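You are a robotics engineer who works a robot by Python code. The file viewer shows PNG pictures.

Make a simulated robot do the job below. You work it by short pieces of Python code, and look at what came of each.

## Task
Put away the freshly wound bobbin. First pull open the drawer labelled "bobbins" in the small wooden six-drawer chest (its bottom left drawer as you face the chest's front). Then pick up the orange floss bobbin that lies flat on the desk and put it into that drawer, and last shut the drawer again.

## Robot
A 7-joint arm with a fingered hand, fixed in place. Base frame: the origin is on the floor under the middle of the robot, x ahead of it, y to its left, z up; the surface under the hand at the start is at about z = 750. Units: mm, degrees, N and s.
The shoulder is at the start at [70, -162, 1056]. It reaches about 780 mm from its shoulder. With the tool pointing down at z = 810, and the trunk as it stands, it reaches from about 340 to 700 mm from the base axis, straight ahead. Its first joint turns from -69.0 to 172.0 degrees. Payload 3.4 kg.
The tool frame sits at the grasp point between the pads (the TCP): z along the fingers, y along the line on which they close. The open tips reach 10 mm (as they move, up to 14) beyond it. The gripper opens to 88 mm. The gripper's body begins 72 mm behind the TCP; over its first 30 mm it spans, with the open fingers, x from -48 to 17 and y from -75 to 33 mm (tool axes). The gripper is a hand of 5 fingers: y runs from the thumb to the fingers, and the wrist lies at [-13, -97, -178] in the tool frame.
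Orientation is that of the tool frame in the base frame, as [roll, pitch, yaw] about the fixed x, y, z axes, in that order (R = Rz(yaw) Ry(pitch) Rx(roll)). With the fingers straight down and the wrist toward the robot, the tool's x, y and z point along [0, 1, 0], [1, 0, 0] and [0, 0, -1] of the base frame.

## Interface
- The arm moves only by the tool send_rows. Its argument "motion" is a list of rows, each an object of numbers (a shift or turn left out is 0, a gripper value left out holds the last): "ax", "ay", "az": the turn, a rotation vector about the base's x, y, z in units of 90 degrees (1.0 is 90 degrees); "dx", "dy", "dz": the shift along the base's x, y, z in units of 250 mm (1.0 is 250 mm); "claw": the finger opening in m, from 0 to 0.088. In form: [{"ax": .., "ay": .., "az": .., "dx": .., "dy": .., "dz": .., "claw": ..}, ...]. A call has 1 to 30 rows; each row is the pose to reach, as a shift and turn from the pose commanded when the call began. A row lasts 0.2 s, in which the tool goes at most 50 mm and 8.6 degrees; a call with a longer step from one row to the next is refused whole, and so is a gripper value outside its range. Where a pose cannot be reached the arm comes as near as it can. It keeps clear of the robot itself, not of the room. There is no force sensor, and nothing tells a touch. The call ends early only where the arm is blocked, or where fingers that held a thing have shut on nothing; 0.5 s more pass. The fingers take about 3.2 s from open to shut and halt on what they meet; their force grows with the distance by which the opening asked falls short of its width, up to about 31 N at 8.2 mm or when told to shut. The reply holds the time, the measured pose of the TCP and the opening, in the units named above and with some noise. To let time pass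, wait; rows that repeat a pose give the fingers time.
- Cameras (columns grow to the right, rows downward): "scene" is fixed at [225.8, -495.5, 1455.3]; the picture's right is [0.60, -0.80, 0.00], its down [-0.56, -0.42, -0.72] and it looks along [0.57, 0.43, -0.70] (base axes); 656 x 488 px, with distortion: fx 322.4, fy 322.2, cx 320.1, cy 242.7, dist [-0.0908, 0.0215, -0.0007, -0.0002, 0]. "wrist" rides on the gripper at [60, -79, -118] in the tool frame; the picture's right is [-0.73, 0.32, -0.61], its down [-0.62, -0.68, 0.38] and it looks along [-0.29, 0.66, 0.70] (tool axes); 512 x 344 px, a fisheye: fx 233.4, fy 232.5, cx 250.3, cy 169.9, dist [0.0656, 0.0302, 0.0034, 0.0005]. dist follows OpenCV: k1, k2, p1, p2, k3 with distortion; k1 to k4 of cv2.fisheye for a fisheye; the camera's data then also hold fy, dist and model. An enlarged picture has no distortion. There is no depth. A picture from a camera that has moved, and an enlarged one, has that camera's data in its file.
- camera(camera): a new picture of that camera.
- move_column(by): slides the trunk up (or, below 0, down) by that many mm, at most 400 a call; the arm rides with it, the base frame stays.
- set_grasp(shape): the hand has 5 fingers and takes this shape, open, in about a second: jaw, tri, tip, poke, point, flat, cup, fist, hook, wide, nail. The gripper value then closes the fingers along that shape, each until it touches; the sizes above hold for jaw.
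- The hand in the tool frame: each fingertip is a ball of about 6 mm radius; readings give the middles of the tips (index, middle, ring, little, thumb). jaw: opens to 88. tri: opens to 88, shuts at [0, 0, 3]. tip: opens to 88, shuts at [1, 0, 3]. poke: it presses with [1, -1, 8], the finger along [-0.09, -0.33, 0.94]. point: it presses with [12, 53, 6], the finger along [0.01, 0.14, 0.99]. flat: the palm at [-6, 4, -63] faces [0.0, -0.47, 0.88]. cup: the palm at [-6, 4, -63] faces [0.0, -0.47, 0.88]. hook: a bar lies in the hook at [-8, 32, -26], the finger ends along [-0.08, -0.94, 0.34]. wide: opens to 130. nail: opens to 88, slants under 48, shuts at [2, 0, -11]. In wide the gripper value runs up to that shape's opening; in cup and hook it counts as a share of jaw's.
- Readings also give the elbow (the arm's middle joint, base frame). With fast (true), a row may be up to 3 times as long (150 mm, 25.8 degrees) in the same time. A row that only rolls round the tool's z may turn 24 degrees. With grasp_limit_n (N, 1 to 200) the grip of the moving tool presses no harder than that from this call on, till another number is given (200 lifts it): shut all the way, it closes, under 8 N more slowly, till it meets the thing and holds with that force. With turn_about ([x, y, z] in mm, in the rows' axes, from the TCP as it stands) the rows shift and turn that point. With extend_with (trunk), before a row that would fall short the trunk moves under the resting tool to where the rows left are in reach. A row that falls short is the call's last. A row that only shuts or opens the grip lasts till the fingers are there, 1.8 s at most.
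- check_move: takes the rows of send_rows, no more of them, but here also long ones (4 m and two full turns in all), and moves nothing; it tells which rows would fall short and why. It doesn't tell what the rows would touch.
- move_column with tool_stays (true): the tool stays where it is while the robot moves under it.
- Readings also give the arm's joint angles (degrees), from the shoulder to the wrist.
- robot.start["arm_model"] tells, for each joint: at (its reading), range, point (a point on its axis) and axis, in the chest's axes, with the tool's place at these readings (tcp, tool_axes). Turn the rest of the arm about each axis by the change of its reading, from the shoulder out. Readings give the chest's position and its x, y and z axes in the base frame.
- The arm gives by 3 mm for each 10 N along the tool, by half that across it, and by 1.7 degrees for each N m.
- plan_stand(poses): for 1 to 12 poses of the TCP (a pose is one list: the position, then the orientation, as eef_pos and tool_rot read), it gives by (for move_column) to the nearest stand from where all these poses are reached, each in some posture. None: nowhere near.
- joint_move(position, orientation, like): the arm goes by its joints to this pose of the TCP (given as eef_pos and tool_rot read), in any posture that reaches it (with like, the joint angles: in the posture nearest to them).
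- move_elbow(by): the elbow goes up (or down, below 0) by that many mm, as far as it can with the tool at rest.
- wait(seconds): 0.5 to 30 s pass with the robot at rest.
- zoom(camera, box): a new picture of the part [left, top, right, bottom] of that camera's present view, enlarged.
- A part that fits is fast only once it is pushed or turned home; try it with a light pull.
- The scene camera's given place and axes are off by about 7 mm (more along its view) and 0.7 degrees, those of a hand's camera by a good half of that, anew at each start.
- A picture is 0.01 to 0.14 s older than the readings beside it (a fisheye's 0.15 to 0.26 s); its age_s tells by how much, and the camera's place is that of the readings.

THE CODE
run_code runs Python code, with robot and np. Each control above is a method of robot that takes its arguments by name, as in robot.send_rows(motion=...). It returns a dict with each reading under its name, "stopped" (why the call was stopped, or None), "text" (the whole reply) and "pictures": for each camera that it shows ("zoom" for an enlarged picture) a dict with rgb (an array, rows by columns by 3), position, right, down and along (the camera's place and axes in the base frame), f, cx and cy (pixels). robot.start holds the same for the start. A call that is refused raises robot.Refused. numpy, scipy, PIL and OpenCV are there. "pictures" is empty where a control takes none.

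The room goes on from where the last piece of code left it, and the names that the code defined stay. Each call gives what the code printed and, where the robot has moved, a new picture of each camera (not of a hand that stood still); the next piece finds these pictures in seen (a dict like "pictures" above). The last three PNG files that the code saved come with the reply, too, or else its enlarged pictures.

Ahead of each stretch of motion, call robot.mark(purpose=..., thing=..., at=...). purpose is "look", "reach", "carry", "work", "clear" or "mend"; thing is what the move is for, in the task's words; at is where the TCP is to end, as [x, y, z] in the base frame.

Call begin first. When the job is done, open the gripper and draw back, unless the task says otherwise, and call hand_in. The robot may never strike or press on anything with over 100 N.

Request:
begin()

```text
The code runs in /workdir/runs/start0.
time: 0.0
eef_pos: [281.9, 181.3, 1118.3]
tool_rot: [179.9, 0.0, 90.1]
opening: 87.7
shape: jaw
fingertips: [[5.5, 49.5, 1.4], [-9.5, 49.4, 2.8], [-22.9, 50.1, 0.0], [-36.0, 47.5, -16.9], [0.7, -49.6, 1.2]]
joint angles: [157.5, -7.7, -92.7, 96.7, 119.6, -80.3, 101.1]
elbow: [186.7, -90.6, 1335.9]
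trunk travel left (down, up): [-542.0, 398.0]
chest position: [0.3, -0.7, 1055.7]
chest axes: [[1.0, 0.0, -0.0001], [0.0, 1.0, 0.0003], [0.0001, -0.0003, 1.0]]
at 0 s; pictures: scene, wrist
```

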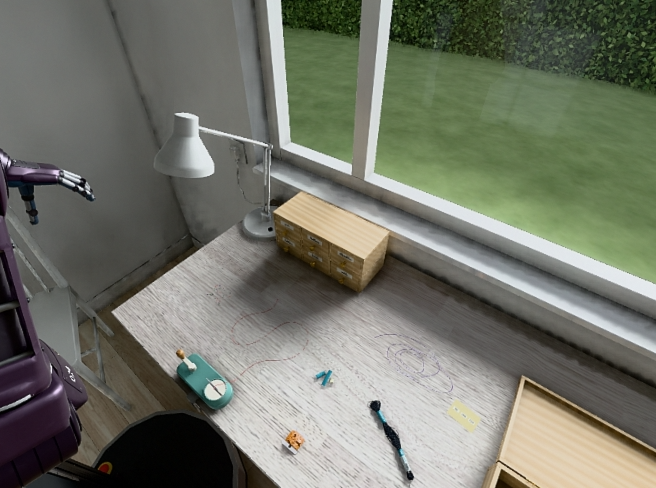

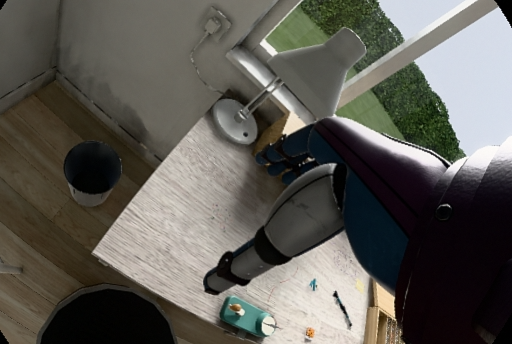

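```python
import json
s=robot.start
print({k:v for k,v in s.items() if k not in('pictures','text')})
for k,p in s['pictures'].items(): print(k,{a:b for a,b in p.items() if a!='rgb'})
z1=robot.zoom(camera='scene',box=[265,185,405,300])['pictures']['zoom']
z2=robot.zoom(camera='scene',box=[255,410,335,470])['pictures']['zoom']
z3=robot.zoom(camera='scene',box=[100,180,500,488])['pictures']['zoom']
for z in (z1,z2,z3): print(z['rgb'].shape,{a:b for a,b in z.items() if a!='rgb'})
```

```text
{'stopped': None, 'time': 0.0, 'eef_pos': [281.9, 181.3, 1118.3], 'tool_rot': [179.9, 0.0, 90.1], 'opening': 87.7, 'shape': 'jaw', 'fingertips': [[5.5, 49.5, 1.4], [-9.5, 49.4, 2.8], [-22.9, 50.1, 0.0], [-36.0, 47.5, -16.9], [0.7, -49.6, 1.2]], 'joint angles': [157.5, -7.7, -92.7, 96.7, 119.6, -80.3, 101.1], 'elbow': [186.7, -90.6, 1335.9], 'trunk travel left (down, up)': [-542.0, 398.0], 'chest position': [0.3, -0.7, 1055.7], 'chest axes': [[1.0, 0.0, -0.0001], [0.0, 1.0, 0.0003], [0.0001, -0.0003, 1.0]], 'arm_model': {'at': [157.52, -7.71, -92.74, 96.66, 119.58, -80.29, 101.09], 'range': [[-66.0, 170.0], [-23.0, 147.0], [-147.0, 147.0], [2.0, 144.0], [-164.0, 164.0], [-81.0, 81.0], [-172.0, 172.0]], 'point': [[69.9, -94.8, 0.0], [69.9, -161.4, 0.0], [105.0, -148.9, 84.9], [186.8, -91.6, 278.9], [193.2, -3.7, 283.7], [184.2, 168.0, 239.7], [217.3, 168.1, 195.8]], 'axis': [[0.0, -1.0, 0.0003], [0.924, -0.0001, -0.3823], [0.3789, 0.1344, 0.9156], [-0.9254, 0.0475, 0.3759], [-0.0509, 0.9675, -0.2476], [0.7834, 0.1924, 0.591], [0.602, 0.0016, -0.7985]], 'slides': [False, False, False, False, False, False, False], 'tcp': [281.1, 181.0, 61.9], 'tool_axes': [[-0.0011, 1.0, 0.0012], [1.0, 0.0011, 0.0003], [0.0003, 0.0012, -1.0]]}}
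scene {'position': array([ 225.8, -495.5, 1455.3]), 'right': array([ 0.6036, -0.7973,  0.    ]), 'down': array([-0.5567, -0.4214, -0.7159]), 'along': array([ 0.5708,  0.4321, -0.6982]), 'f': 322.4, 'cx': 320.1, 'cy': 242.7, 'fy': 322.2, 'dist': array([-0.0908,  0.0215, -0.0007, -0.0002,  0.    ]), 'model': 'radial', 'age_s': 0.067}
wrist {'position': array([ 200.4,  241.3, 1234.8]), 'right': array([ 0.3243, -0.7275,  0.6046]), 'down': array([-0.6801, -0.6235, -0.3855]), 'along': array([ 0.6575, -0.2863, -0.697 ]), 'f': 233.4, 'cx': 250.3, 'cy': 169.9, 'fy': 232.5, 'dist': array([0.0656, 0.0302, 0.0034, 0.0005]), 'model': 'fisheye', 'age_s': 0.203}
(489, 656, 3) {'position': array([ 225.8, -495.5, 1455.3]), 'right': array([ 0.6036, -0.7973,  0.    ]), 'down': array([-0.5567, -0.4214, -0.7159]), 'along': array([ 0.5708,  0.4321, -0.6982]), 'f': 1357.1, 'cx': 264.2, 'cy': 244.9, 'age_s': 0.067}
(489, 656, 3) {'position': array([ 225.8, -495.5, 1455.3]), 'right': array([ 0.6036, -0.7973,  0.    ]), 'down': array([-0.5567, -0.4214, -0.7159]), 'along': array([ 0.5708,  0.4321, -0.6982]), 'f': 2345.8, 'cx': 519.3, 'cy': -1249.7, 'age_s': 0.067}
(489, 656, 3) {'position': array([ 225.8, -495.5, 1455.3]), 'right': array([ 0.6036, -0.7973,  0.    ]), 'down': array([-0.5567, -0.4214, -0.7159]), 'along': array([ 0.5708,  0.4321, -0.6982]), 'f': 473.7, 'cx': 361.1, 'cy': 96.1, 'age_s': 0.067}
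at 0 s; pictures: 002_zoom.png, 003_zoom.png, 004_zoom.png
```

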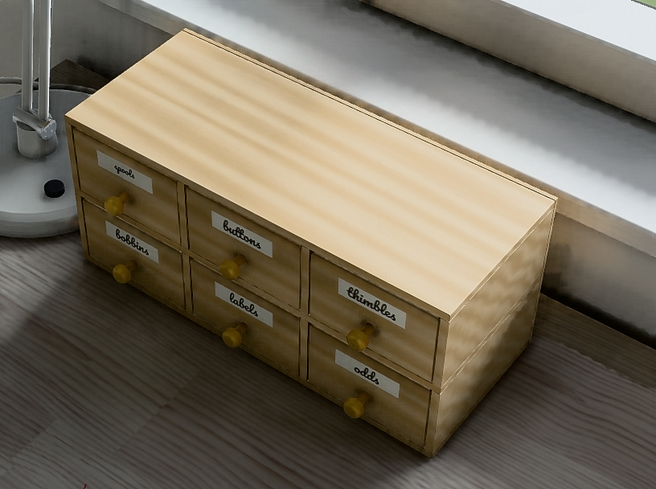

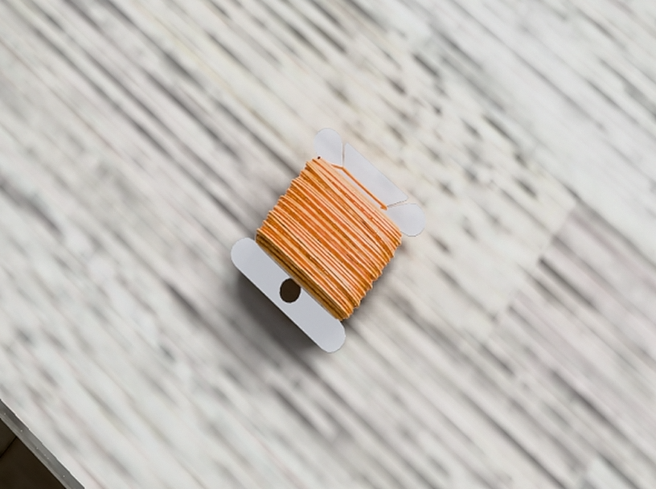

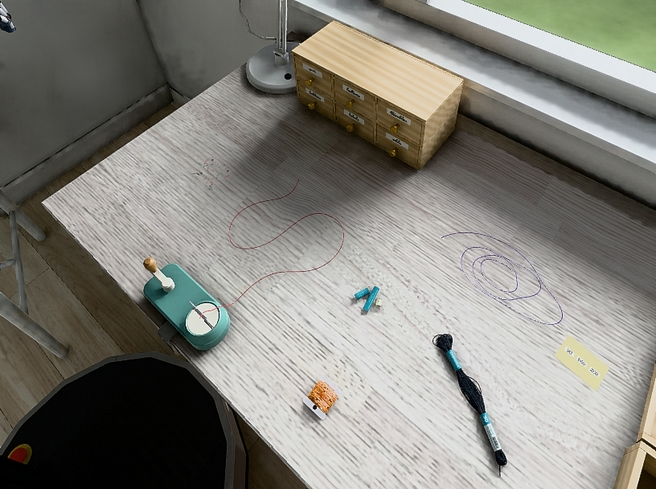

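```python
import cv2
from PIL import Image
from scipy.spatial.transform import Rotation as Rot
np.set_printoptions(precision=2,suppress=True,linewidth=150)
def ray(p,u,v):
    if 'dist' in p and p.get('model'):
        K=np.array([[p['f'],0,p['cx']],[0,p['fy'],p['cy']],[0,0,1.]])
        pt=np.array([[[u,v]]],float)
        if p['model']=='fisheye': x,y=cv2.fisheye.undistortPoints(pt,K,np.array(p['dist'],float))[0,0]
        else: x,y=cv2.undistortPoints(pt,K,np.array(p['dist'],float))[0,0]
    else:
        x=(u-p['cx'])/p['f']; y=(v-p['cy'])/p['f']
    d=x*np.array(p['right'])+y*np.array(p['down'])+np.array(p['along'])
    return np.array(p['position'],float),d/np.linalg.norm(d)
def onz(p,u,v,z):
    o,d=ray(p,u,v); return o+d*(z-o[2])/d[2]
def proj(p,P):
    P=np.atleast_2d(np.array(P,float))-p['position']
    c=np.stack([P@p['right'],P@p['down'],P@p['along']],1)
    if 'dist' in p and p.get('model'):
        K=np.array([[p['f'],0,p['cx']],[0,p['fy'],p['cy']],[0,0,1.]])
        if p['model']=='fisheye': return cv2.fisheye.projectPoints(c[None],np.zeros(3),np.zeros(3),K,np.array(p['dist'],float))[0][0]
        return cv2.projectPoints(c,np.zeros(3),np.zeros(3),K,np.array(p['dist'],float))[0][:,0]
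    return np.stack([c[:,0]/c[:,2]*p['f']+p['cx'],c[:,1]/c[:,2]*p['f']+p['cy']],1)
def tri(*rays):
    A=np.zeros((3,3));b=np.zeros(3)
    for o,d in rays:
        M=np.eye(3)-np.outer(d,d);A+=M;b+=M@o
    P=np.linalg.solve(A,b)
    return P,[np.linalg.norm(np.cross(P-o,d)) for o,d in rays]
print('bottom FR',onz(z1,432,458,750),'bottom FL',onz(z1,84,259,750),'bottom BR',onz(z1,531,340,750))
for h in (830,840,850,860):
    print(h,onz(z1,449,317,h),onz(z1,65,115,h),onz(z1,557,198,h),onz(z1,186,28,h))
for uv in [(327,128),(424,228),(335,352),(232,248),(330,238)]:
    print(uv,onz(z2,*uv,754))
z4=robot.zoom(camera='scene',box=[270,205,325,265])['pictures']['zoom']
w1=robot.zoom(camera='wrist',box=[200,250,380,344])['pictures']['zoom']
w2=robot.zoom(camera='wrist',box=[190,70,340,190])['pictures']['zoom']
```

```text
bottom FR [ 711.32 -262.89  750.  ] bottom FL [710.44  37.83 750.  ] bottom BR [ 838.82 -263.82  750.  ]
830 [ 755.28 -239.73  830.  ] [757.57  89.87 830.  ] [ 894.56 -240.5   830.  ] [895.24  88.68 830.  ]
840 [ 746.81 -243.82  840.  ] [749.06  80.51 840.  ] [ 883.87 -244.58  840.  ] [884.54  79.34 840.  ]
850 [ 738.35 -247.91  850.  ] [740.56  71.15 850.  ] [ 873.17 -248.65  850.  ] [873.83  70.   850.  ]
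860 [ 729.88 -252.    860.  ] [732.05  61.79 860.  ] [ 862.48 -252.73  860.  ] [863.13  60.66 860.  ]
(327, 128) [ 347.65 -338.79  754.  ]
(424, 228) [ 345.16 -374.03  754.  ]
(335, 352) [ 310.44 -373.2   754.  ]
(232, 248) [ 311.66 -337.24  754.  ]
(330, 238) [ 328.68 -356.    754.  ]
at 0 s; pictures: 005_zoom.png, 006_zoom.png, 007_zoom.png
```

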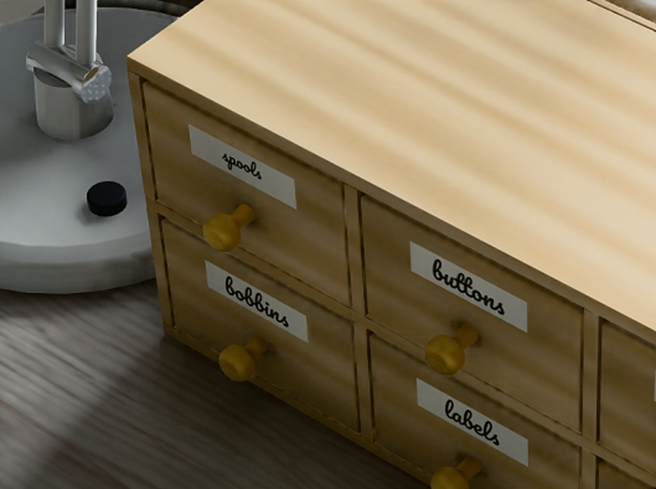

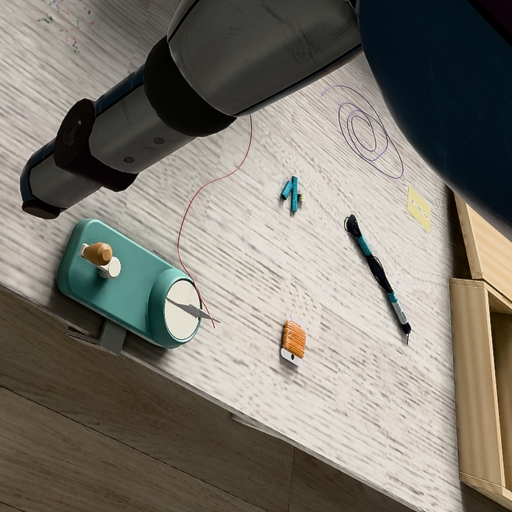

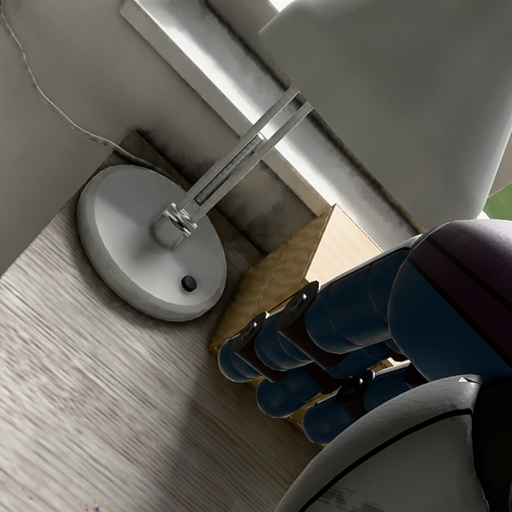

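```python
z5=robot.zoom(camera='scene',box=[140,100,320,250])['pictures']['zoom']
w3=robot.zoom(camera='wrist',box=[200,10,380,160])['pictures']['zoom']
w4=robot.zoom(camera='wrist',box=[290,312,332,344])['pictures']['zoom']
print(w1['rgb'].shape,{a:b for a,b in w1.items() if a!='rgb'})
print('bobbin',tri(ray(z2,330,238),ray(w1,294,338)))
print('hole',tri(ray(z2,290,290),ray(w1,292,357)))
print('button',tri(ray(z4,106,194),ray(w2,190,282)))
print('chest BL top',tri(ray(z1,186,28),ray(w2,335,204)))
print('chest FL bottom',tri(ray(z4,165,335),ray(w2,209,351)))
```

```text
(512, 512, 3) {'position': array([ 200.4,  241.3, 1234.8]), 'right': array([ 0.32, -0.73,  0.6 ]), 'down': array([-0.68, -0.62, -0.39]), 'along': array([ 0.66, -0.29, -0.7 ]), 'f': 530.8, 'cx': 135.1, 'cy': -93.1, 'age_s': 0.203}
bobbin (array([ 324.76, -354.93,  746.1 ]), [np.float64(5.040899546512892), np.float64(5.04089954651282)])
hole (array([ 308.57, -354.37,  746.57]), [np.float64(6.017939490030267), np.float64(6.0179394900302565)])
button (array([756.08, 109.88, 754.77]), [np.float64(3.3083879321516867), np.float64(3.308387932152076)])
chest BL top (array([855.11,  52.91, 872.82]), [np.float64(4.113276857069883), np.float64(4.113276857069981)])
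chest FL bottom (array([723.3 ,  50.64, 734.03]), [np.float64(1.6620654009757054), np.float64(1.6620654009756597)])
at 0 s; pictures: 008_zoom.png, 009_zoom.png, 010_zoom.png
```

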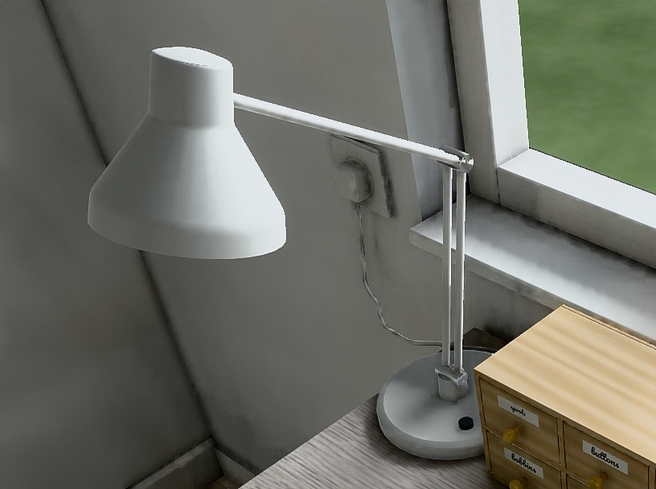

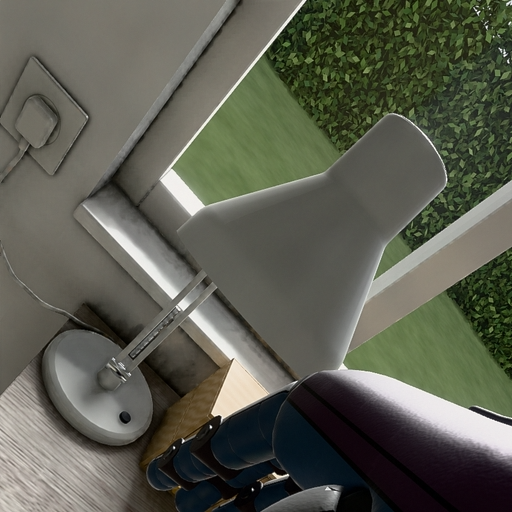

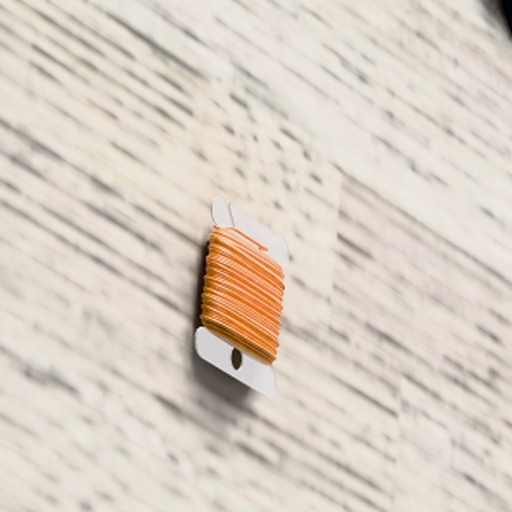

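```python
print('lamp top',tri(ray(z5,192,57),ray(w3,423,148)))
print('lamp rim centre',tri(ray(z5,187,228),ray(w3,250,320)))
print('lamp pivot',tri(ray(z5,452,378),ray(w3,119,370)))
print('winder knob',tri(ray(z3,151,264),ray(w1,97,254)))
print('winder disc',tri(ray(z3,202,319),ray(w1,182,310)))
AM=s['arm_model']
def fk(q,cz=1055.7,cxy=(0.3,-0.7)):
    pts=[np.array(p,float) for p in AM['point']]; ax=[np.array(a,float)/np.linalg.norm(a) for a in AM['axis']]
    R=np.eye(3);t=np.zeros(3);out=[]
    for i in range(7):
        out.append(R@pts[i]+t)
        Ri=Rot.from_rotvec(ax[i]*np.radians(q[i]-AM['at'][i])).as_matrix()
        t=t+R@(pts[i]-Ri@pts[i]);R=R@Ri
    c=np.array([cxy[0],cxy[1],cz])
    return R@np.array(AM['tcp'])+t+c, R@np.array(AM['tool_axes']).T, np.array(out)+c
print(fk(s['joint angles']))
print(fk([0]*7))
def RM(rpy): return Rot.from_euler('xyz',rpy,degrees=True).as_matrix()
def RPY(R): return Rot.from_matrix(R).as_euler('xyz',degrees=True)
R0=RM(s['tool_rot']);P0=np.array(s['eef_pos'])
tips=np.array(s['fingertips'])@R0.T+P0
z6=robot.zoom(camera='scene',box=[0,140,120,235])['pictures']['zoom']
print(proj(z6,tips)); print(proj(s['pictures']['wrist'],tips))
def show(p,pts=None,name='a.png',scale=1,col=(255,0,0)):
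    im=np.ascontiguousarray(p['rgb']).copy()
    if scale!=1: im=cv2.resize(im,None,fx=scale,fy=scale,interpolation=cv2.INTER_CUBIC)
    if pts is not None:
        for u,v in proj(p,pts):
            cv2.drawMarker(im,(int(round((u+.5)*scale-.5)),int(round((v+.5)*scale-.5))),col,cv2.MARKER_CROSS,9,1)
    Image.fromarray(im).save(name)
show(z6,tips,'a.png');show(s['pictures']['wrist'],tips,'b.png',2)
```

```text
lamp top (array([ 596.71,  154.4 , 1185.2 ]), [np.float64(10.124390978190757), np.float64(10.124390978190634)])
lamp rim centre (array([ 553.79,  153.35, 1066.74]), [np.float64(3.7046257925397406), np.float64(3.7046257925399835)])
lamp pivot (array([786.87, 155.54, 775.67]), [np.float64(7.1620120808235646), np.float64(7.162012080823742)])
winder knob (array([293.17, -49.19, 785.99]), [np.float64(6.970478177974883), np.float64(6.970478177974821)])
winder disc (array([ 289.95, -165.52,  772.94]), [np.float64(5.7829698345751375), np.float64(5.782969834575175)])
(array([ 281.1 ,  180.24, 1117.44]), array([[-0.,  1., -0.],
       [ 1.,  0.,  0.],
       [ 0., -0., -1.]]), array([[  70.2 ,  -95.5 , 1055.7 ],
       [  70.2 , -162.1 , 1055.7 ],
       [ 105.33, -149.62, 1140.59],
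       [ 187.18,  -92.35, 1334.58],
       [ 193.51,   -4.45, 1339.36],
       [ 184.35,  167.24, 1295.32],
       [ 217.41,  167.34, 1251.4 ]]))
(array([  40.49, -149.71,  285.36]), array([[-0. ,  0.8, -0.6],
       [ 1. , -0. , -0. ],
       [-0. , -0.6, -0.8]]), array([[  70.2 ,  -95.5 , 1055.7 ],
       [  70.19, -162.1 , 1055.74],
       [  70.22, -162.09,  963.02],
       [  98.74, -162.13,  746.7 ],
       [  70.23, -162.22,  663.17],
       [  70.16, -162.28,  485.69],
       [  70.16, -162.31,  430.71]]))
[[400.67 257.76]
 [419.65 274.12]
 [433.27 279.38]
 [416.91 257.43]
 [108.96 389.88]]
[[264.04 157.6 ]
 [275.99 170.14]
 [289.68 178.31]
 [315.   182.94]
 [218.16 280.  ]]
at 0 s; pictures: a.png, b.png
```

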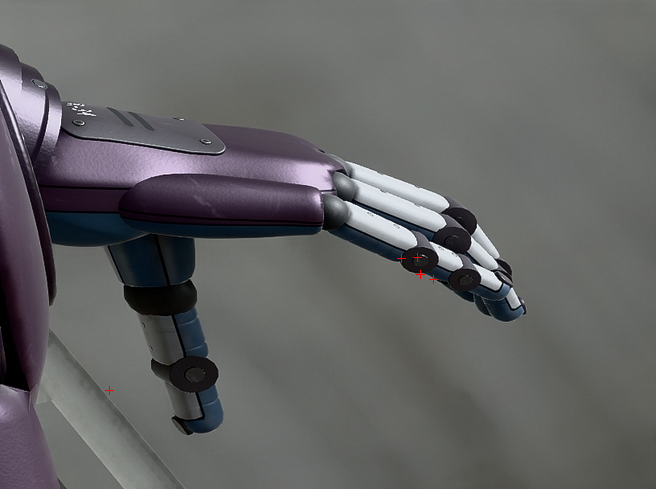

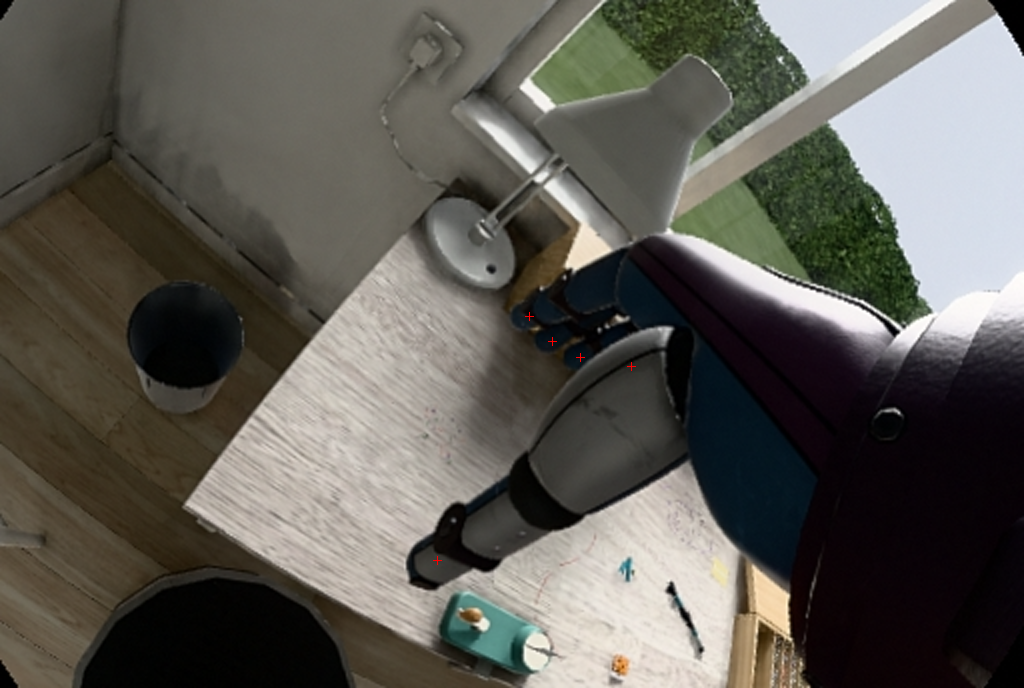

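```python
def Z(cam,box): return robot.zoom(camera=cam,box=[int(round(b)) for b in box])['pictures']['zoom']
def enh(p,name,g=0.6,scale=1,pts=None):
    q=dict(p); im=p['rgb'].astype(float)/255; im=(im/np.percentile(im,99.5)).clip(0,1)**g
    q['rgb']=(im*255).astype(np.uint8); show(q,pts,name,scale)
z7=Z('scene',[272,228,312,258]); enh(z7,'a.png',scale=1.5)
z8=Z('scene',[325,245,392,295]); enh(z8,'b.png',scale=1.5)
w5=Z('wrist',[190,130,340,300]); enh(w5,'c.png',scale=2,pts=tips)
print(z6['f'],z7['f'],z8['f'],w5['f'])
```

```text
1500.4 4525.0 3126.3 628.3
at 0 s; pictures: a.png, b.png, c.png
```

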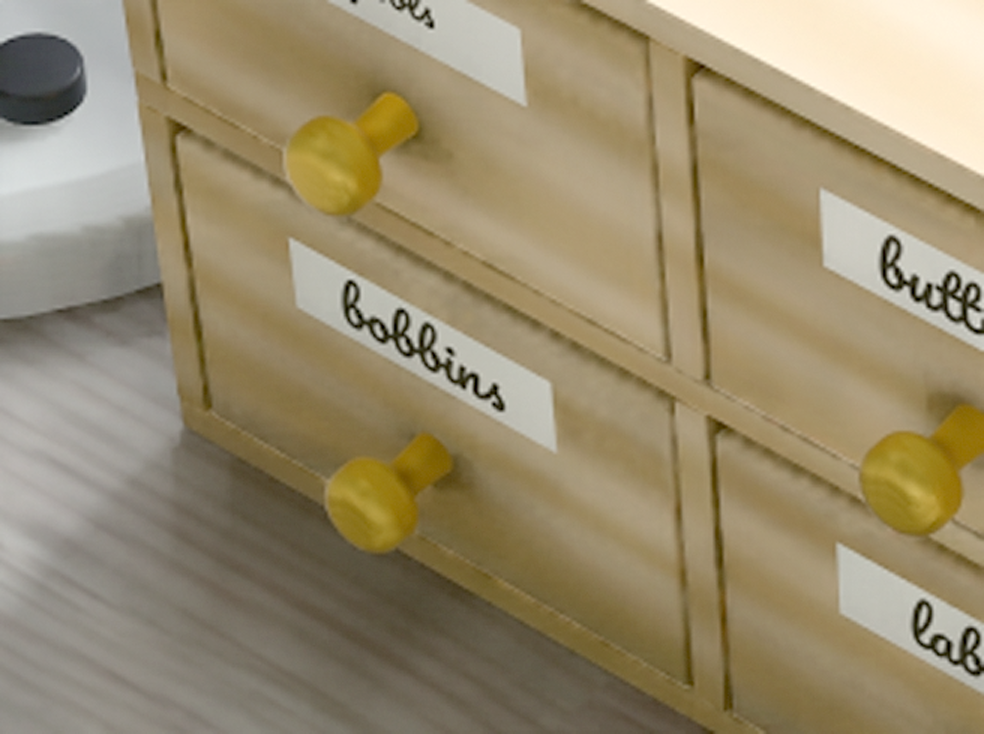

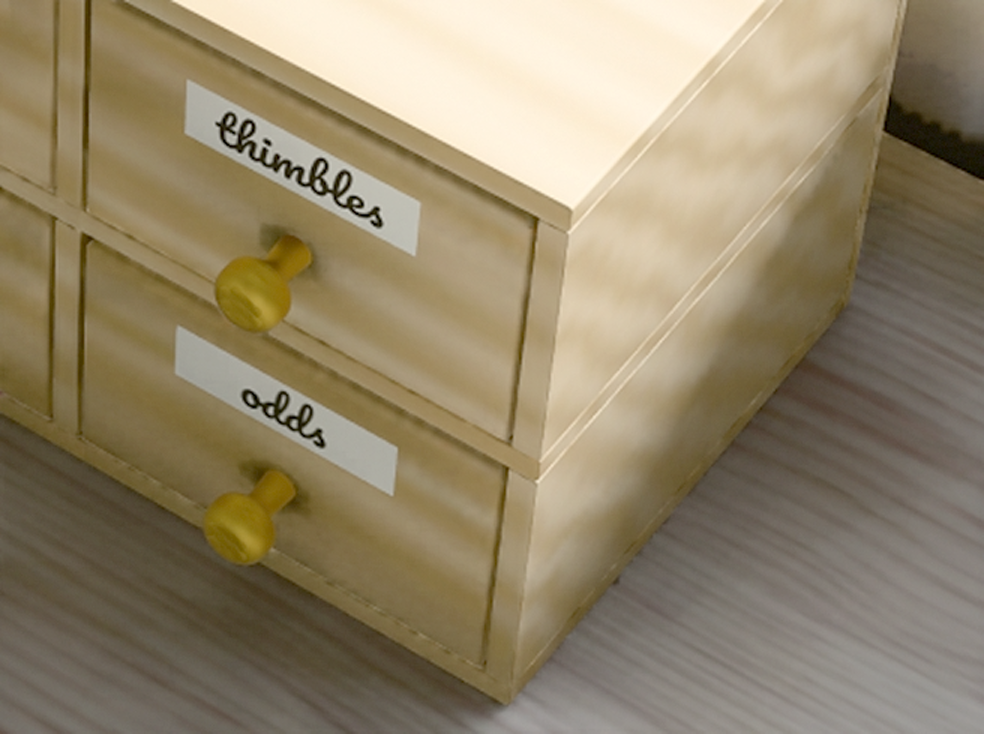

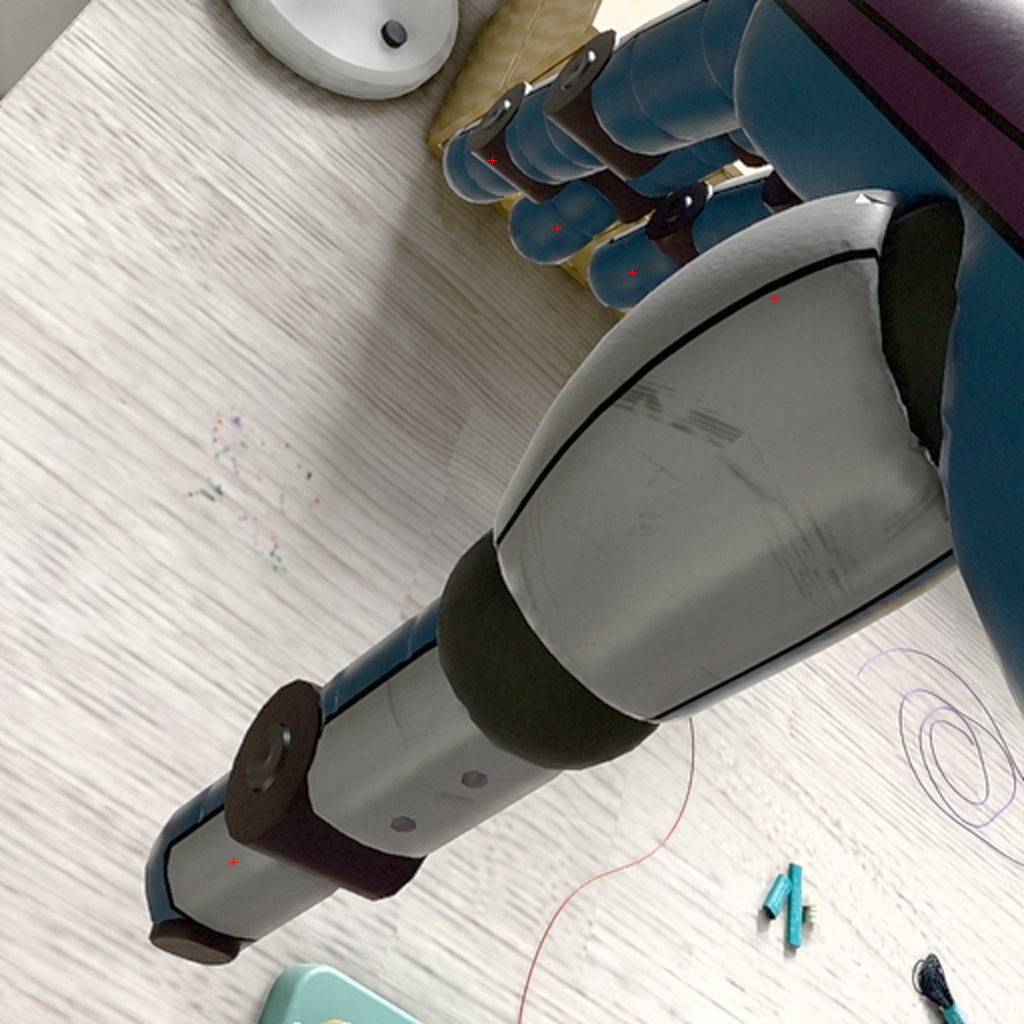

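```python
from scipy.optimize import least_squares
def sc(u,v,k): return ((u+.5)/k-.5,(v+.5)/k-.5)
OBS=[] # (cam, picture, uv, name, sigma in mrad)
def ob(cam,p,name,u,v,k=1,sig=None):
    u,v=sc(u,v,k); OBS.append((cam,p,(u,v),name,sig or max(0.5,1000*1.0/p['f'])))
for n,u,v in [('FRT',571,209),('FRB',510,704),('BRB',848,300),('K21',253,294),('K20',239,528),('S21',295,253),('S20',279,488)]: ob('s',z8,n,u,v,1.5)
for n,u,v in [('FLB',185,425),('K00',372,505),('S00',433,455),('K01',333,165),('S01',397,115),('K11',911,483),('f_dTL',175,128),('f_dTR',672,400),('f_dBR',691,686),('f_dBL',205,407),('f_lTL',289,238),('f_lTR',551,381),('f_lBR',557,453),('f_lBL',297,308)]: ob('s',z7,n,u,v,1.5)
for n,u,v in [('FLT',65,115),('BLT',186,28),('BRT',557,198),('K10',232,337)]: ob('s',z1,n,u,v)
ob('w',w2,'BLT',335,204); ob('w',w5,'FLB',428,148,2,3)
ob('s',z4,'button',106,194,1,1); ob('w',w5,'button',395,33,2)
ob('s',z2,'hole',290,290); ob('w',w4,'hole',236,358)
ob('s',z3,'skein1',504,463,1,3); ob('w',w1,'skein1',408,332,1,3)
ob('s',z3,'note',596,390,1,3); ob('w',w1,'note',429,234,1,3)
ob('s',z3,'note2',556,352,1,3); ob('w',w1,'note2',407,211,1,3)
ob('s',z3,'tube1',378,288,1,3); ob('w',w5,'tube1',795,866,2,3)
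ob('s',z3,'tube2',364,313,1,3); ob('w',w5,'tube2',795,945,2,3)
ob('s',z3,'deskFL',42,203,1,3); ob('w',s['pictures']['wrist'],'deskFL',186,507,2,4)
FIX={'t0':tips[0],'t1':tips[1],'t2':tips[2],'t3':tips[3],'t4':tips[4]}
ob('s',z6,'t4',200,413,1,4); ob('s',z6,'t2',511,304,1,5)
ob('w',w5,'t0',480,165,2,8);ob('w',w5,'t1',546,228,2,8);ob('w',w5,'t2',624,273,2,8);ob('w',w5,'t4',205,872,2,15)
def cray(cam,p,uv,c):
    o,d=ray(p,*uv); B=np.stack([p['right'],p['down'],p['along']],1)
    e=c[:6] if cam=='s' else c[6:12]
    return o+B@e[:3], B@Rot.from_rotvec(np.radians(e[3:])).as_matrix()@np.linalg.solve(B,d)
def chestpt(n,m,free):
    x0,y0,z0,yaw,W,D,H,kx,ky,kp,kz,kq=m
    if n in('FRT','FRB','FLT','FLB','BRT','BRB','BLT','BLB'): l=[D*(n[0]=='B'),W*(n[1]=='L'),H*(n[2]=='T')]
    elif n[0] in 'KS' and n[1:].isdigit(): l=[-kx*(n[0]=='K'),W/2+ky+kp*(1-int(n[1])),kz+kq*int(n[2])]
    elif n.startswith('f_'): l=[0,free[n][1],free[n][2]]
    else: return FIX[n] if n in FIX else free[n]
    return np.array([x0,y0,z0])+Rot.from_euler('z',yaw,degrees=True).apply(l)
def ismodel(n): return n in('FRT','FRB','FLT','FLB','BRT','BRB','BLT','BLB') or (n[0] in 'KS' and n[1:].isdigit()) or n in FIX
ONDESK={'note':(0,.5),'note2':(0,.5),'deskFL':(0,.5),'hole':(4.5,1.5)}
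def BA(verbose=True):
    global CAL,CM,PT
    names=sorted({o[3] for o in OBS if not ismodel(o[3])})
    init=[]
    for n in names:
        o=[o for o in OBS if o[3]==n][0]
        init+=[0,250,30] if n.startswith('f_') else list(onz(o[1],*o[2],755))
    x0=np.r_[np.zeros(12),[711,-263,750,0,300,128,130,20,0,98,28,62],init]
    def res(x,det=False):
        c,m=x[:12],x[12:24]; free={n:x[24+3*i:27+3*i] for i,n in enumerate(names)}
        r=list(c/np.array([7,7,12,.7,.7,.7,3,3,5,.4,.4,.4]))+[(m[2]-750)/4,m[8]/0.3]
        for n in names:
            if n.startswith('f_'): r.append(free[n][0])
            if n in ONDESK: r.append((free[n][2]-m[2]-ONDESK[n][0])/ONDESK[n][1])
        for cam,p,uv,n,sg in OBS:
            o,d=cray(cam,p,uv,c); v=chestpt(n,m,free)-o; e=np.cross(d,v/np.linalg.norm(v))*1000/sg
            r+=list(e)
            if det and np.linalg.norm(e)>1.5: print('  res',cam,n,round(np.linalg.norm(e),1),'mm',round(np.linalg.norm(np.cross(d,v)),1))
        return np.array(r)
    S=least_squares(res,x0,loss='soft_l1',f_scale=2); x=S.x; res(x,verbose)
    sd=np.sqrt(np.diag(np.linalg.pinv(S.jac.T@S.jac)))
    CAL,CM=x[:12],x[12:24]; free={n:x[24+3*i:27+3*i] for i,n in enumerate(names)}
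    PT={n:chestpt(n,CM,free) for n in {o[3] for o in OBS}}
    print('cal',CAL,'\nsd',sd[:12],'\nchest',CM,'\nsd',sd[12:24])
    if verbose:
        for n in sorted(PT): print(n,PT[n])
BA()
def conz(cam,p,u,v,z,k=1):
    o,d=cray(cam,p,sc(u,v,k),CAL); return o+d*(z-o[2])/d[2]
def cpic(cam,p):
    q=dict(p);B=np.stack([p['right'],p['down'],p['along']],1);e=CAL[:6] if cam=='s' else CAL[6:12]
    q['position']=p['position']+B@e[:3];B2=B@Rot.from_rotvec(np.radians(e[3:])).as_matrix()
    q['right'],q['down'],q['along']=B2.T; return q
print('knob dia',92/1.5/z7['f']*np.linalg.norm(PT['K00']-z7['position']))
```

```text
cal [ -5.87  -0.82 -16.64   0.42  -0.49   0.18   1.69  -0.22  -0.18   0.03  -0.06  -0.13] 
sd [5.36 3.16 5.8  0.17 0.26 0.24 1.13 1.12 2.41 0.24 0.26 0.24] 
chest [ 707.86 -250.05  750.83   -0.39  310.26  129.06  136.73   13.16    0.39  101.89   25.04   65.99] 
sd [4.45 4.83 3.29 0.35 2.57 1.24 1.27 0.36 0.29 0.86 0.69 0.73]
BLT [839.06  59.31 887.55]
BRB [ 836.92 -250.94  750.83]
BRT [ 836.92 -250.94  887.55]
FLB [710.    60.2  750.83]
FLT [710.    60.2  887.55]
FRB [ 707.86 -250.05  750.83]
FRT [ 707.86 -250.05  887.55]
K00 [696.47   7.44 775.86]
K01 [696.47   7.44 841.85]
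K10 [695.77 -94.45 775.86]
K11 [695.77 -94.45 841.85]
K20 [ 695.07 -196.34  775.86]
K21 [ 695.07 -196.34  841.85]
S00 [709.64   7.35 775.86]
S01 [709.64   7.35 841.85]
S20 [ 708.23 -196.43  775.86]
S21 [ 708.23 -196.43  841.85]
button [738.4  115.26 773.83]
deskFL [242.21 249.77 750.8 ]
f_dBL [709.96  55.06 757.35]
f_dBR [709.31 -40.39 757.6 ]
f_dTL [709.95  53.3  814.56]
f_dTR [709.31 -40.6  815.12]
f_lBL [709.81  32.34 790.82]
f_lBR [709.46 -17.64 791.11]
f_lTL [709.81  32.23 804.75]
f_lTR [709.46 -17.7  805.36]
hole [ 302.81 -346.69  755.18]
note [ 542.29 -629.16  750.82]
note2 [ 553.31 -570.5   750.85]
skein1 [ 397.1  -565.81  753.44]
t0 [ 331.39  186.89 1116.99]
t1 [ 331.32  171.89 1115.59]
t2 [ 332.04  158.49 1118.39]
t4 [ 232.3   181.91 1117.01]
tube1 [ 479.98 -319.26  751.13]
tube2 [ 439.31 -324.62  752.47]
knob dia 13.114233034024885
at 0 s; pictures: none, as the robot has not moved
```

```python
RNG=np.array(AM['range'])
def ik(P,R,q0,cz=1055.7,w=0.02):
    def r(q):
        p,Rq,_=fk(q,cz); return np.r_[p-P,np.degrees(Rot.from_matrix(Rq@R.T).as_rotvec())*3,w*(q-q0)]
    S=least_squares(r,np.clip(q0,RNG[:,0]+.1,RNG[:,1]-.1),bounds=(RNG[:,0],RNG[:,1]))
    return S.x,np.linalg.norm(S.fun[:6])
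def Rk(yaw,pitch,roll=0):
    # tool z forward, pitched down, tool y to the right (handshake); roll about tool z
    p=np.radians(pitch); z=np.array([np.cos(p),0,-np.sin(p)]); y=np.array([0,-1.,0]); x=np.cross(y,z)
    return Rot.from_euler('z',yaw,degrees=True).as_matrix()@np.stack([x,y,z],1)@Rot.from_euler('z',roll,degrees=True).as_matrix()
rs=np.random.RandomState(0)
def allik(P,R,cz=1055.7,n=14):
    out=[]
    for i in range(n):
        q0=rs.uniform(RNG[:,0],RNG[:,1]); q,e=ik(np.array(P,float),R,q0,cz,0.002)
        if e<1: out.append(q)
    return sorted(out,key=lambda q:q[2])
K=PT['K00']
for cz in (1055.7,):
  for yaw,pit in [(0,45),(15,45),(25,45),(35,45),(25,55)]:
    R=Rk(yaw,pit); print('cz',cz,'yaw',yaw,'pit',pit,'wrist',K+R@[-13,-97,-178],'cam',K+R@[60,-79,-118], robot.plan_stand(poses=[list(K)+list(RPY(R))])['text'][:200])
    for q in allik(K,R,cz,8): print('   ',q.round(0),fk(q,cz)[2][3].round(0))
```

```text
cz 1055.7 yaw 0 pit 45 wrist [561.41 104.44 892.54] cam [655.46  86.44 901.73] by: None
cz 1055.7 yaw 15 pit 45 wrist [540.91  66.18 892.54] cam [636.41  73.14 901.73] by: -100.0
    [  70.   -4.  -88.   45. -164.   77.  -26.] [ 358. -113.  952.]
    [ 48. -23.  -9.  45. -55. -66. 121.] [300. -37. 889.]
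    [ 48. -23.  -9.  45. 125.  66. -59.] [300. -37. 889.]
cz 1055.7 yaw 25 pit 45 wrist [533.07  38.28 892.54] cam [625.92  61.71 901.73] by: -100.0
    [  93.   -8. -144.   56. -122.   54.   -3.] [ 375. -102. 1048.]
    [ 51.  -5. -44.  56. -19. -72. 125.] [ 321. -115.  879.]
    [ 43. -23.  -4.  56. 129.  58. -76.] [284. -40. 867.]
cz 1055.7 yaw 35 pit 45 wrist [530.2    9.43 892.54] cam [617.56  48.63 901.73] by: -100.0
    [  86.    5. -122.   62. -144.   56.  -15.] [ 378. -163. 1019.]
    [  70.    9.  -88.   62. -164.   65.  -35.] [ 361. -183.  949.]
    [  70.    9.  -88.   62. -164.   65.  -35.] [ 361. -183.  949.]
    [ 62.   8. -74.  62.   7. -66. 135.] [ 348. -178.  919.]
    [ 47.  -2. -38.  62. 164.  65. -68.] [ 311. -131.  863.]
    [ 44.  -7. -27.  62. -23. -62. 104.] [ 300. -109.  854.]
cz 1055.7 yaw 25 pit 55 wrist [553.3   47.71 914.22] cam [646.29  71.21 906.94] by: -100.0
    [ 69.  -1. -79.  47.  18. -75. 134.] [ 360. -126.  952.]
    [ 56.  -9. -40.  47. 164.  75. -64.] [333. -94. 905.]
    [ 50. -23.  -4.  47. -48. -66. 100.] [307. -40. 896.]
at 0 s; pictures: scene, wrist
```

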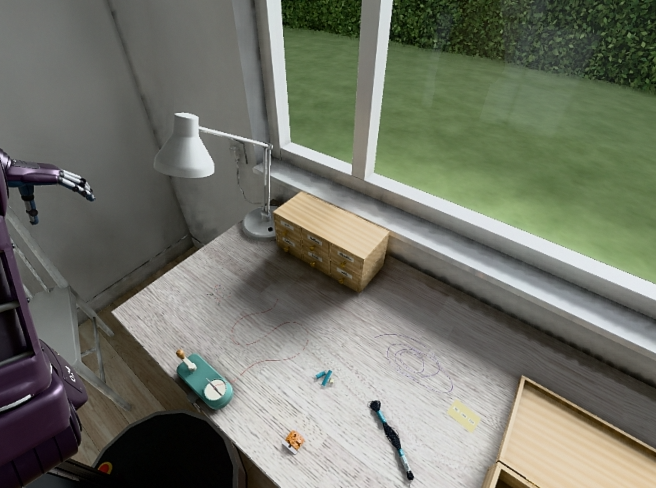

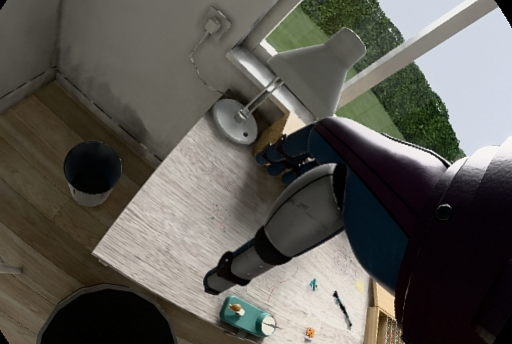

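```python
robot.mark(purpose='reach',thing='knob of the "bobbins" drawer',at=[696,7,776])
r=robot.set_grasp(shape='tip'); print(r['text'])
z6b=Z('scene',[0,140,120,235]); R0=RM(r['tool_rot']);P0=np.array(r['eef_pos']); tp=np.array(r['fingertips'])@R0.T+P0
enh(cpic('s',z6b),'a.png',pts=tp,scale=1.5)
```

```text
time: 0.9
eef_pos: [281.8, 181.2, 1118.3]
tool_rot: [179.9, 0.0, 90.1]
opening: 88.1
shape: tip
fingertips: [[1.4, 49.3, 2.1], [-6.7, -3.1, -35.5], [-20.4, -5.7, -41.4], [-30.7, -6.9, -46.7], [0.7, -49.6, 1.2]]
joint angles: [157.5, -7.7, -92.7, 96.7, 119.6, -80.3, 101.1]
elbow: [186.7, -90.6, 1335.9]
trunk travel left (down, up): [-542.0, 398.0]
chest position: [0.2, -0.7, 1055.7]
chest axes: [[1.0, 0.0, 0.0], [0.0, 1.0, 0.0003], [0.0, -0.0003, 1.0]]
at 1 s; pictures: scene, wrist, a.png
```

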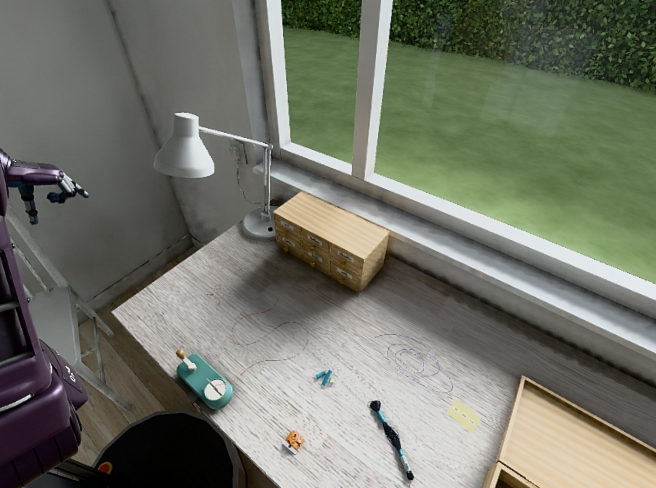

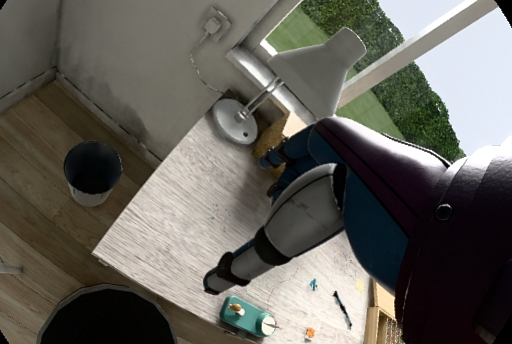

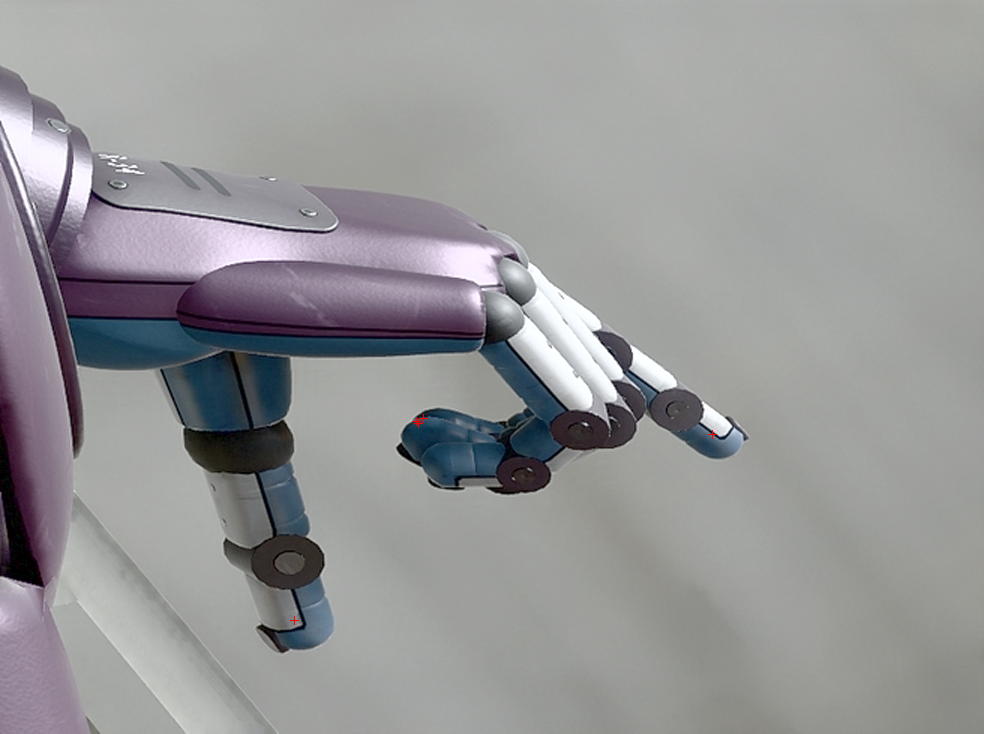

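```python
from scipy.spatial.transform import Slerp
from scipy.interpolate import CubicSpline
CP=np.array([281.9,181.3,1118.3]); CR=RM([179.9,0,90.1])
def pose(P,R): return [float(a) for a in list(P)+list(RPY(R))]
def row(P,R,claw=None):
    d=(np.array(P)-CP)/250; a=np.degrees(Rot.from_matrix(R@CR.T).as_rotvec())/90
    o=dict(dx=d[0],dy=d[1],dz=d[2],ax=a[0],ay=a[1],az=a[2])
    if claw is not None:o['claw']=claw/1000
    return {k:float(v) for k,v in o.items()}
B=np.array([322,-348,760.])
def ps(*l): return robot.plan_stand(poses=[pose(*a) for a in l])['text']
for yaw in (0,5,10,15):
    print(yaw,[(pit,ps((K,Rk(yaw,pit)),(K-[90,0,0],Rk(yaw,pit)))) for pit in (30,35,40)])
print('pick y=-Y',[(pit,ps((B,Rk(0,pit)),(B+[0,0,60],Rk(0,pit)))) for pit in (90,80,70)])
print('pick y=+Y',[(pit,ps((B,Rk(180,pit)),(B+[0,0,60],Rk(180,pit)))) for pit in (90,100,110)])
D=np.array([668,7,768.])
for yaw in (0,30,45,60,90,120,135,150,180):
    print('place',yaw,[(l,ps((D,Rot.from_euler('y',-l,degrees=True).as_matrix()@Rk(yaw,90)))) for l in (0,10,20)])
print(robot.check_move(motion=[row([400,60,950],Rk(50,70)),row([600,7,830],Rk(10,35)),row(K,Rk(10,35))])['text'])
```

```text
0 [(30, 'by: -200.0'), (35, 'by: -200.0'), (40, 'by: None')]
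5 [(30, 'by: -200.0'), (35, 'by: -200.0'), (40, 'by: -200.0')]
10 [(30, 'by: -300.0'), (35, 'by: -200.0'), (40, 'by: -100.0')]
15 [(30, 'by: -300.0'), (35, 'by: -200.0'), (40, 'by: -100.0')]
pick y=-Y [(90, 'by: 0.0'), (80, 'by: 0.0'), (70, 'by: 200.0')]
pick y=+Y [(90, 'by: 0.0'), (100, 'by: 0.0'), (110, 'by: 0.0')]
place 0 [(0, 'by: None'), (10, 'by: None'), (20, 'by: None')]
place 30 [(0, 'by: None'), (10, 'by: None'), (20, 'by: -100.0')]
place 45 [(0, 'by: None'), (10, 'by: -100.0'), (20, 'by: -100.0')]
place 60 [(0, 'by: None'), (10, 'by: -100.0'), (20, 'by: -100.0')]
place 90 [(0, 'by: -100.0'), (10, 'by: -100.0'), (20, 'by: -100.0')]
place 120 [(0, 'by: -100.0'), (10, 'by: -100.0'), (20, 'by: -100.0')]
place 135 [(0, 'by: None'), (10, 'by: -100.0'), (20, 'by: -100.0')]
place 150 [(0, 'by: None'), (10, 'by: -100.0'), (20, 'by: -100.0')]
place 180 [(0, 'by: None'), (10, 'by: None'), (20, 'by: None')]
would fall short: row 2, 3 (row 2: joint 6, 7 at its end (1 is at the shoulder); short by 204.0 mm and 46.0 degrees; another posture of the arm reaches the last pose; with extend_with the robot looks for a place from which the rows are in reach)
fingertips at the last pose, as now bent (base frame): [[707.0, -41.0, 775.0], [663.0, 4.0, 790.0], [649.0, 5.0, 782.0], [639.0, 5.0, 777.0], [688.0, 56.0, 775.0]]
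at 1 s; pictures: scene, wrist
```

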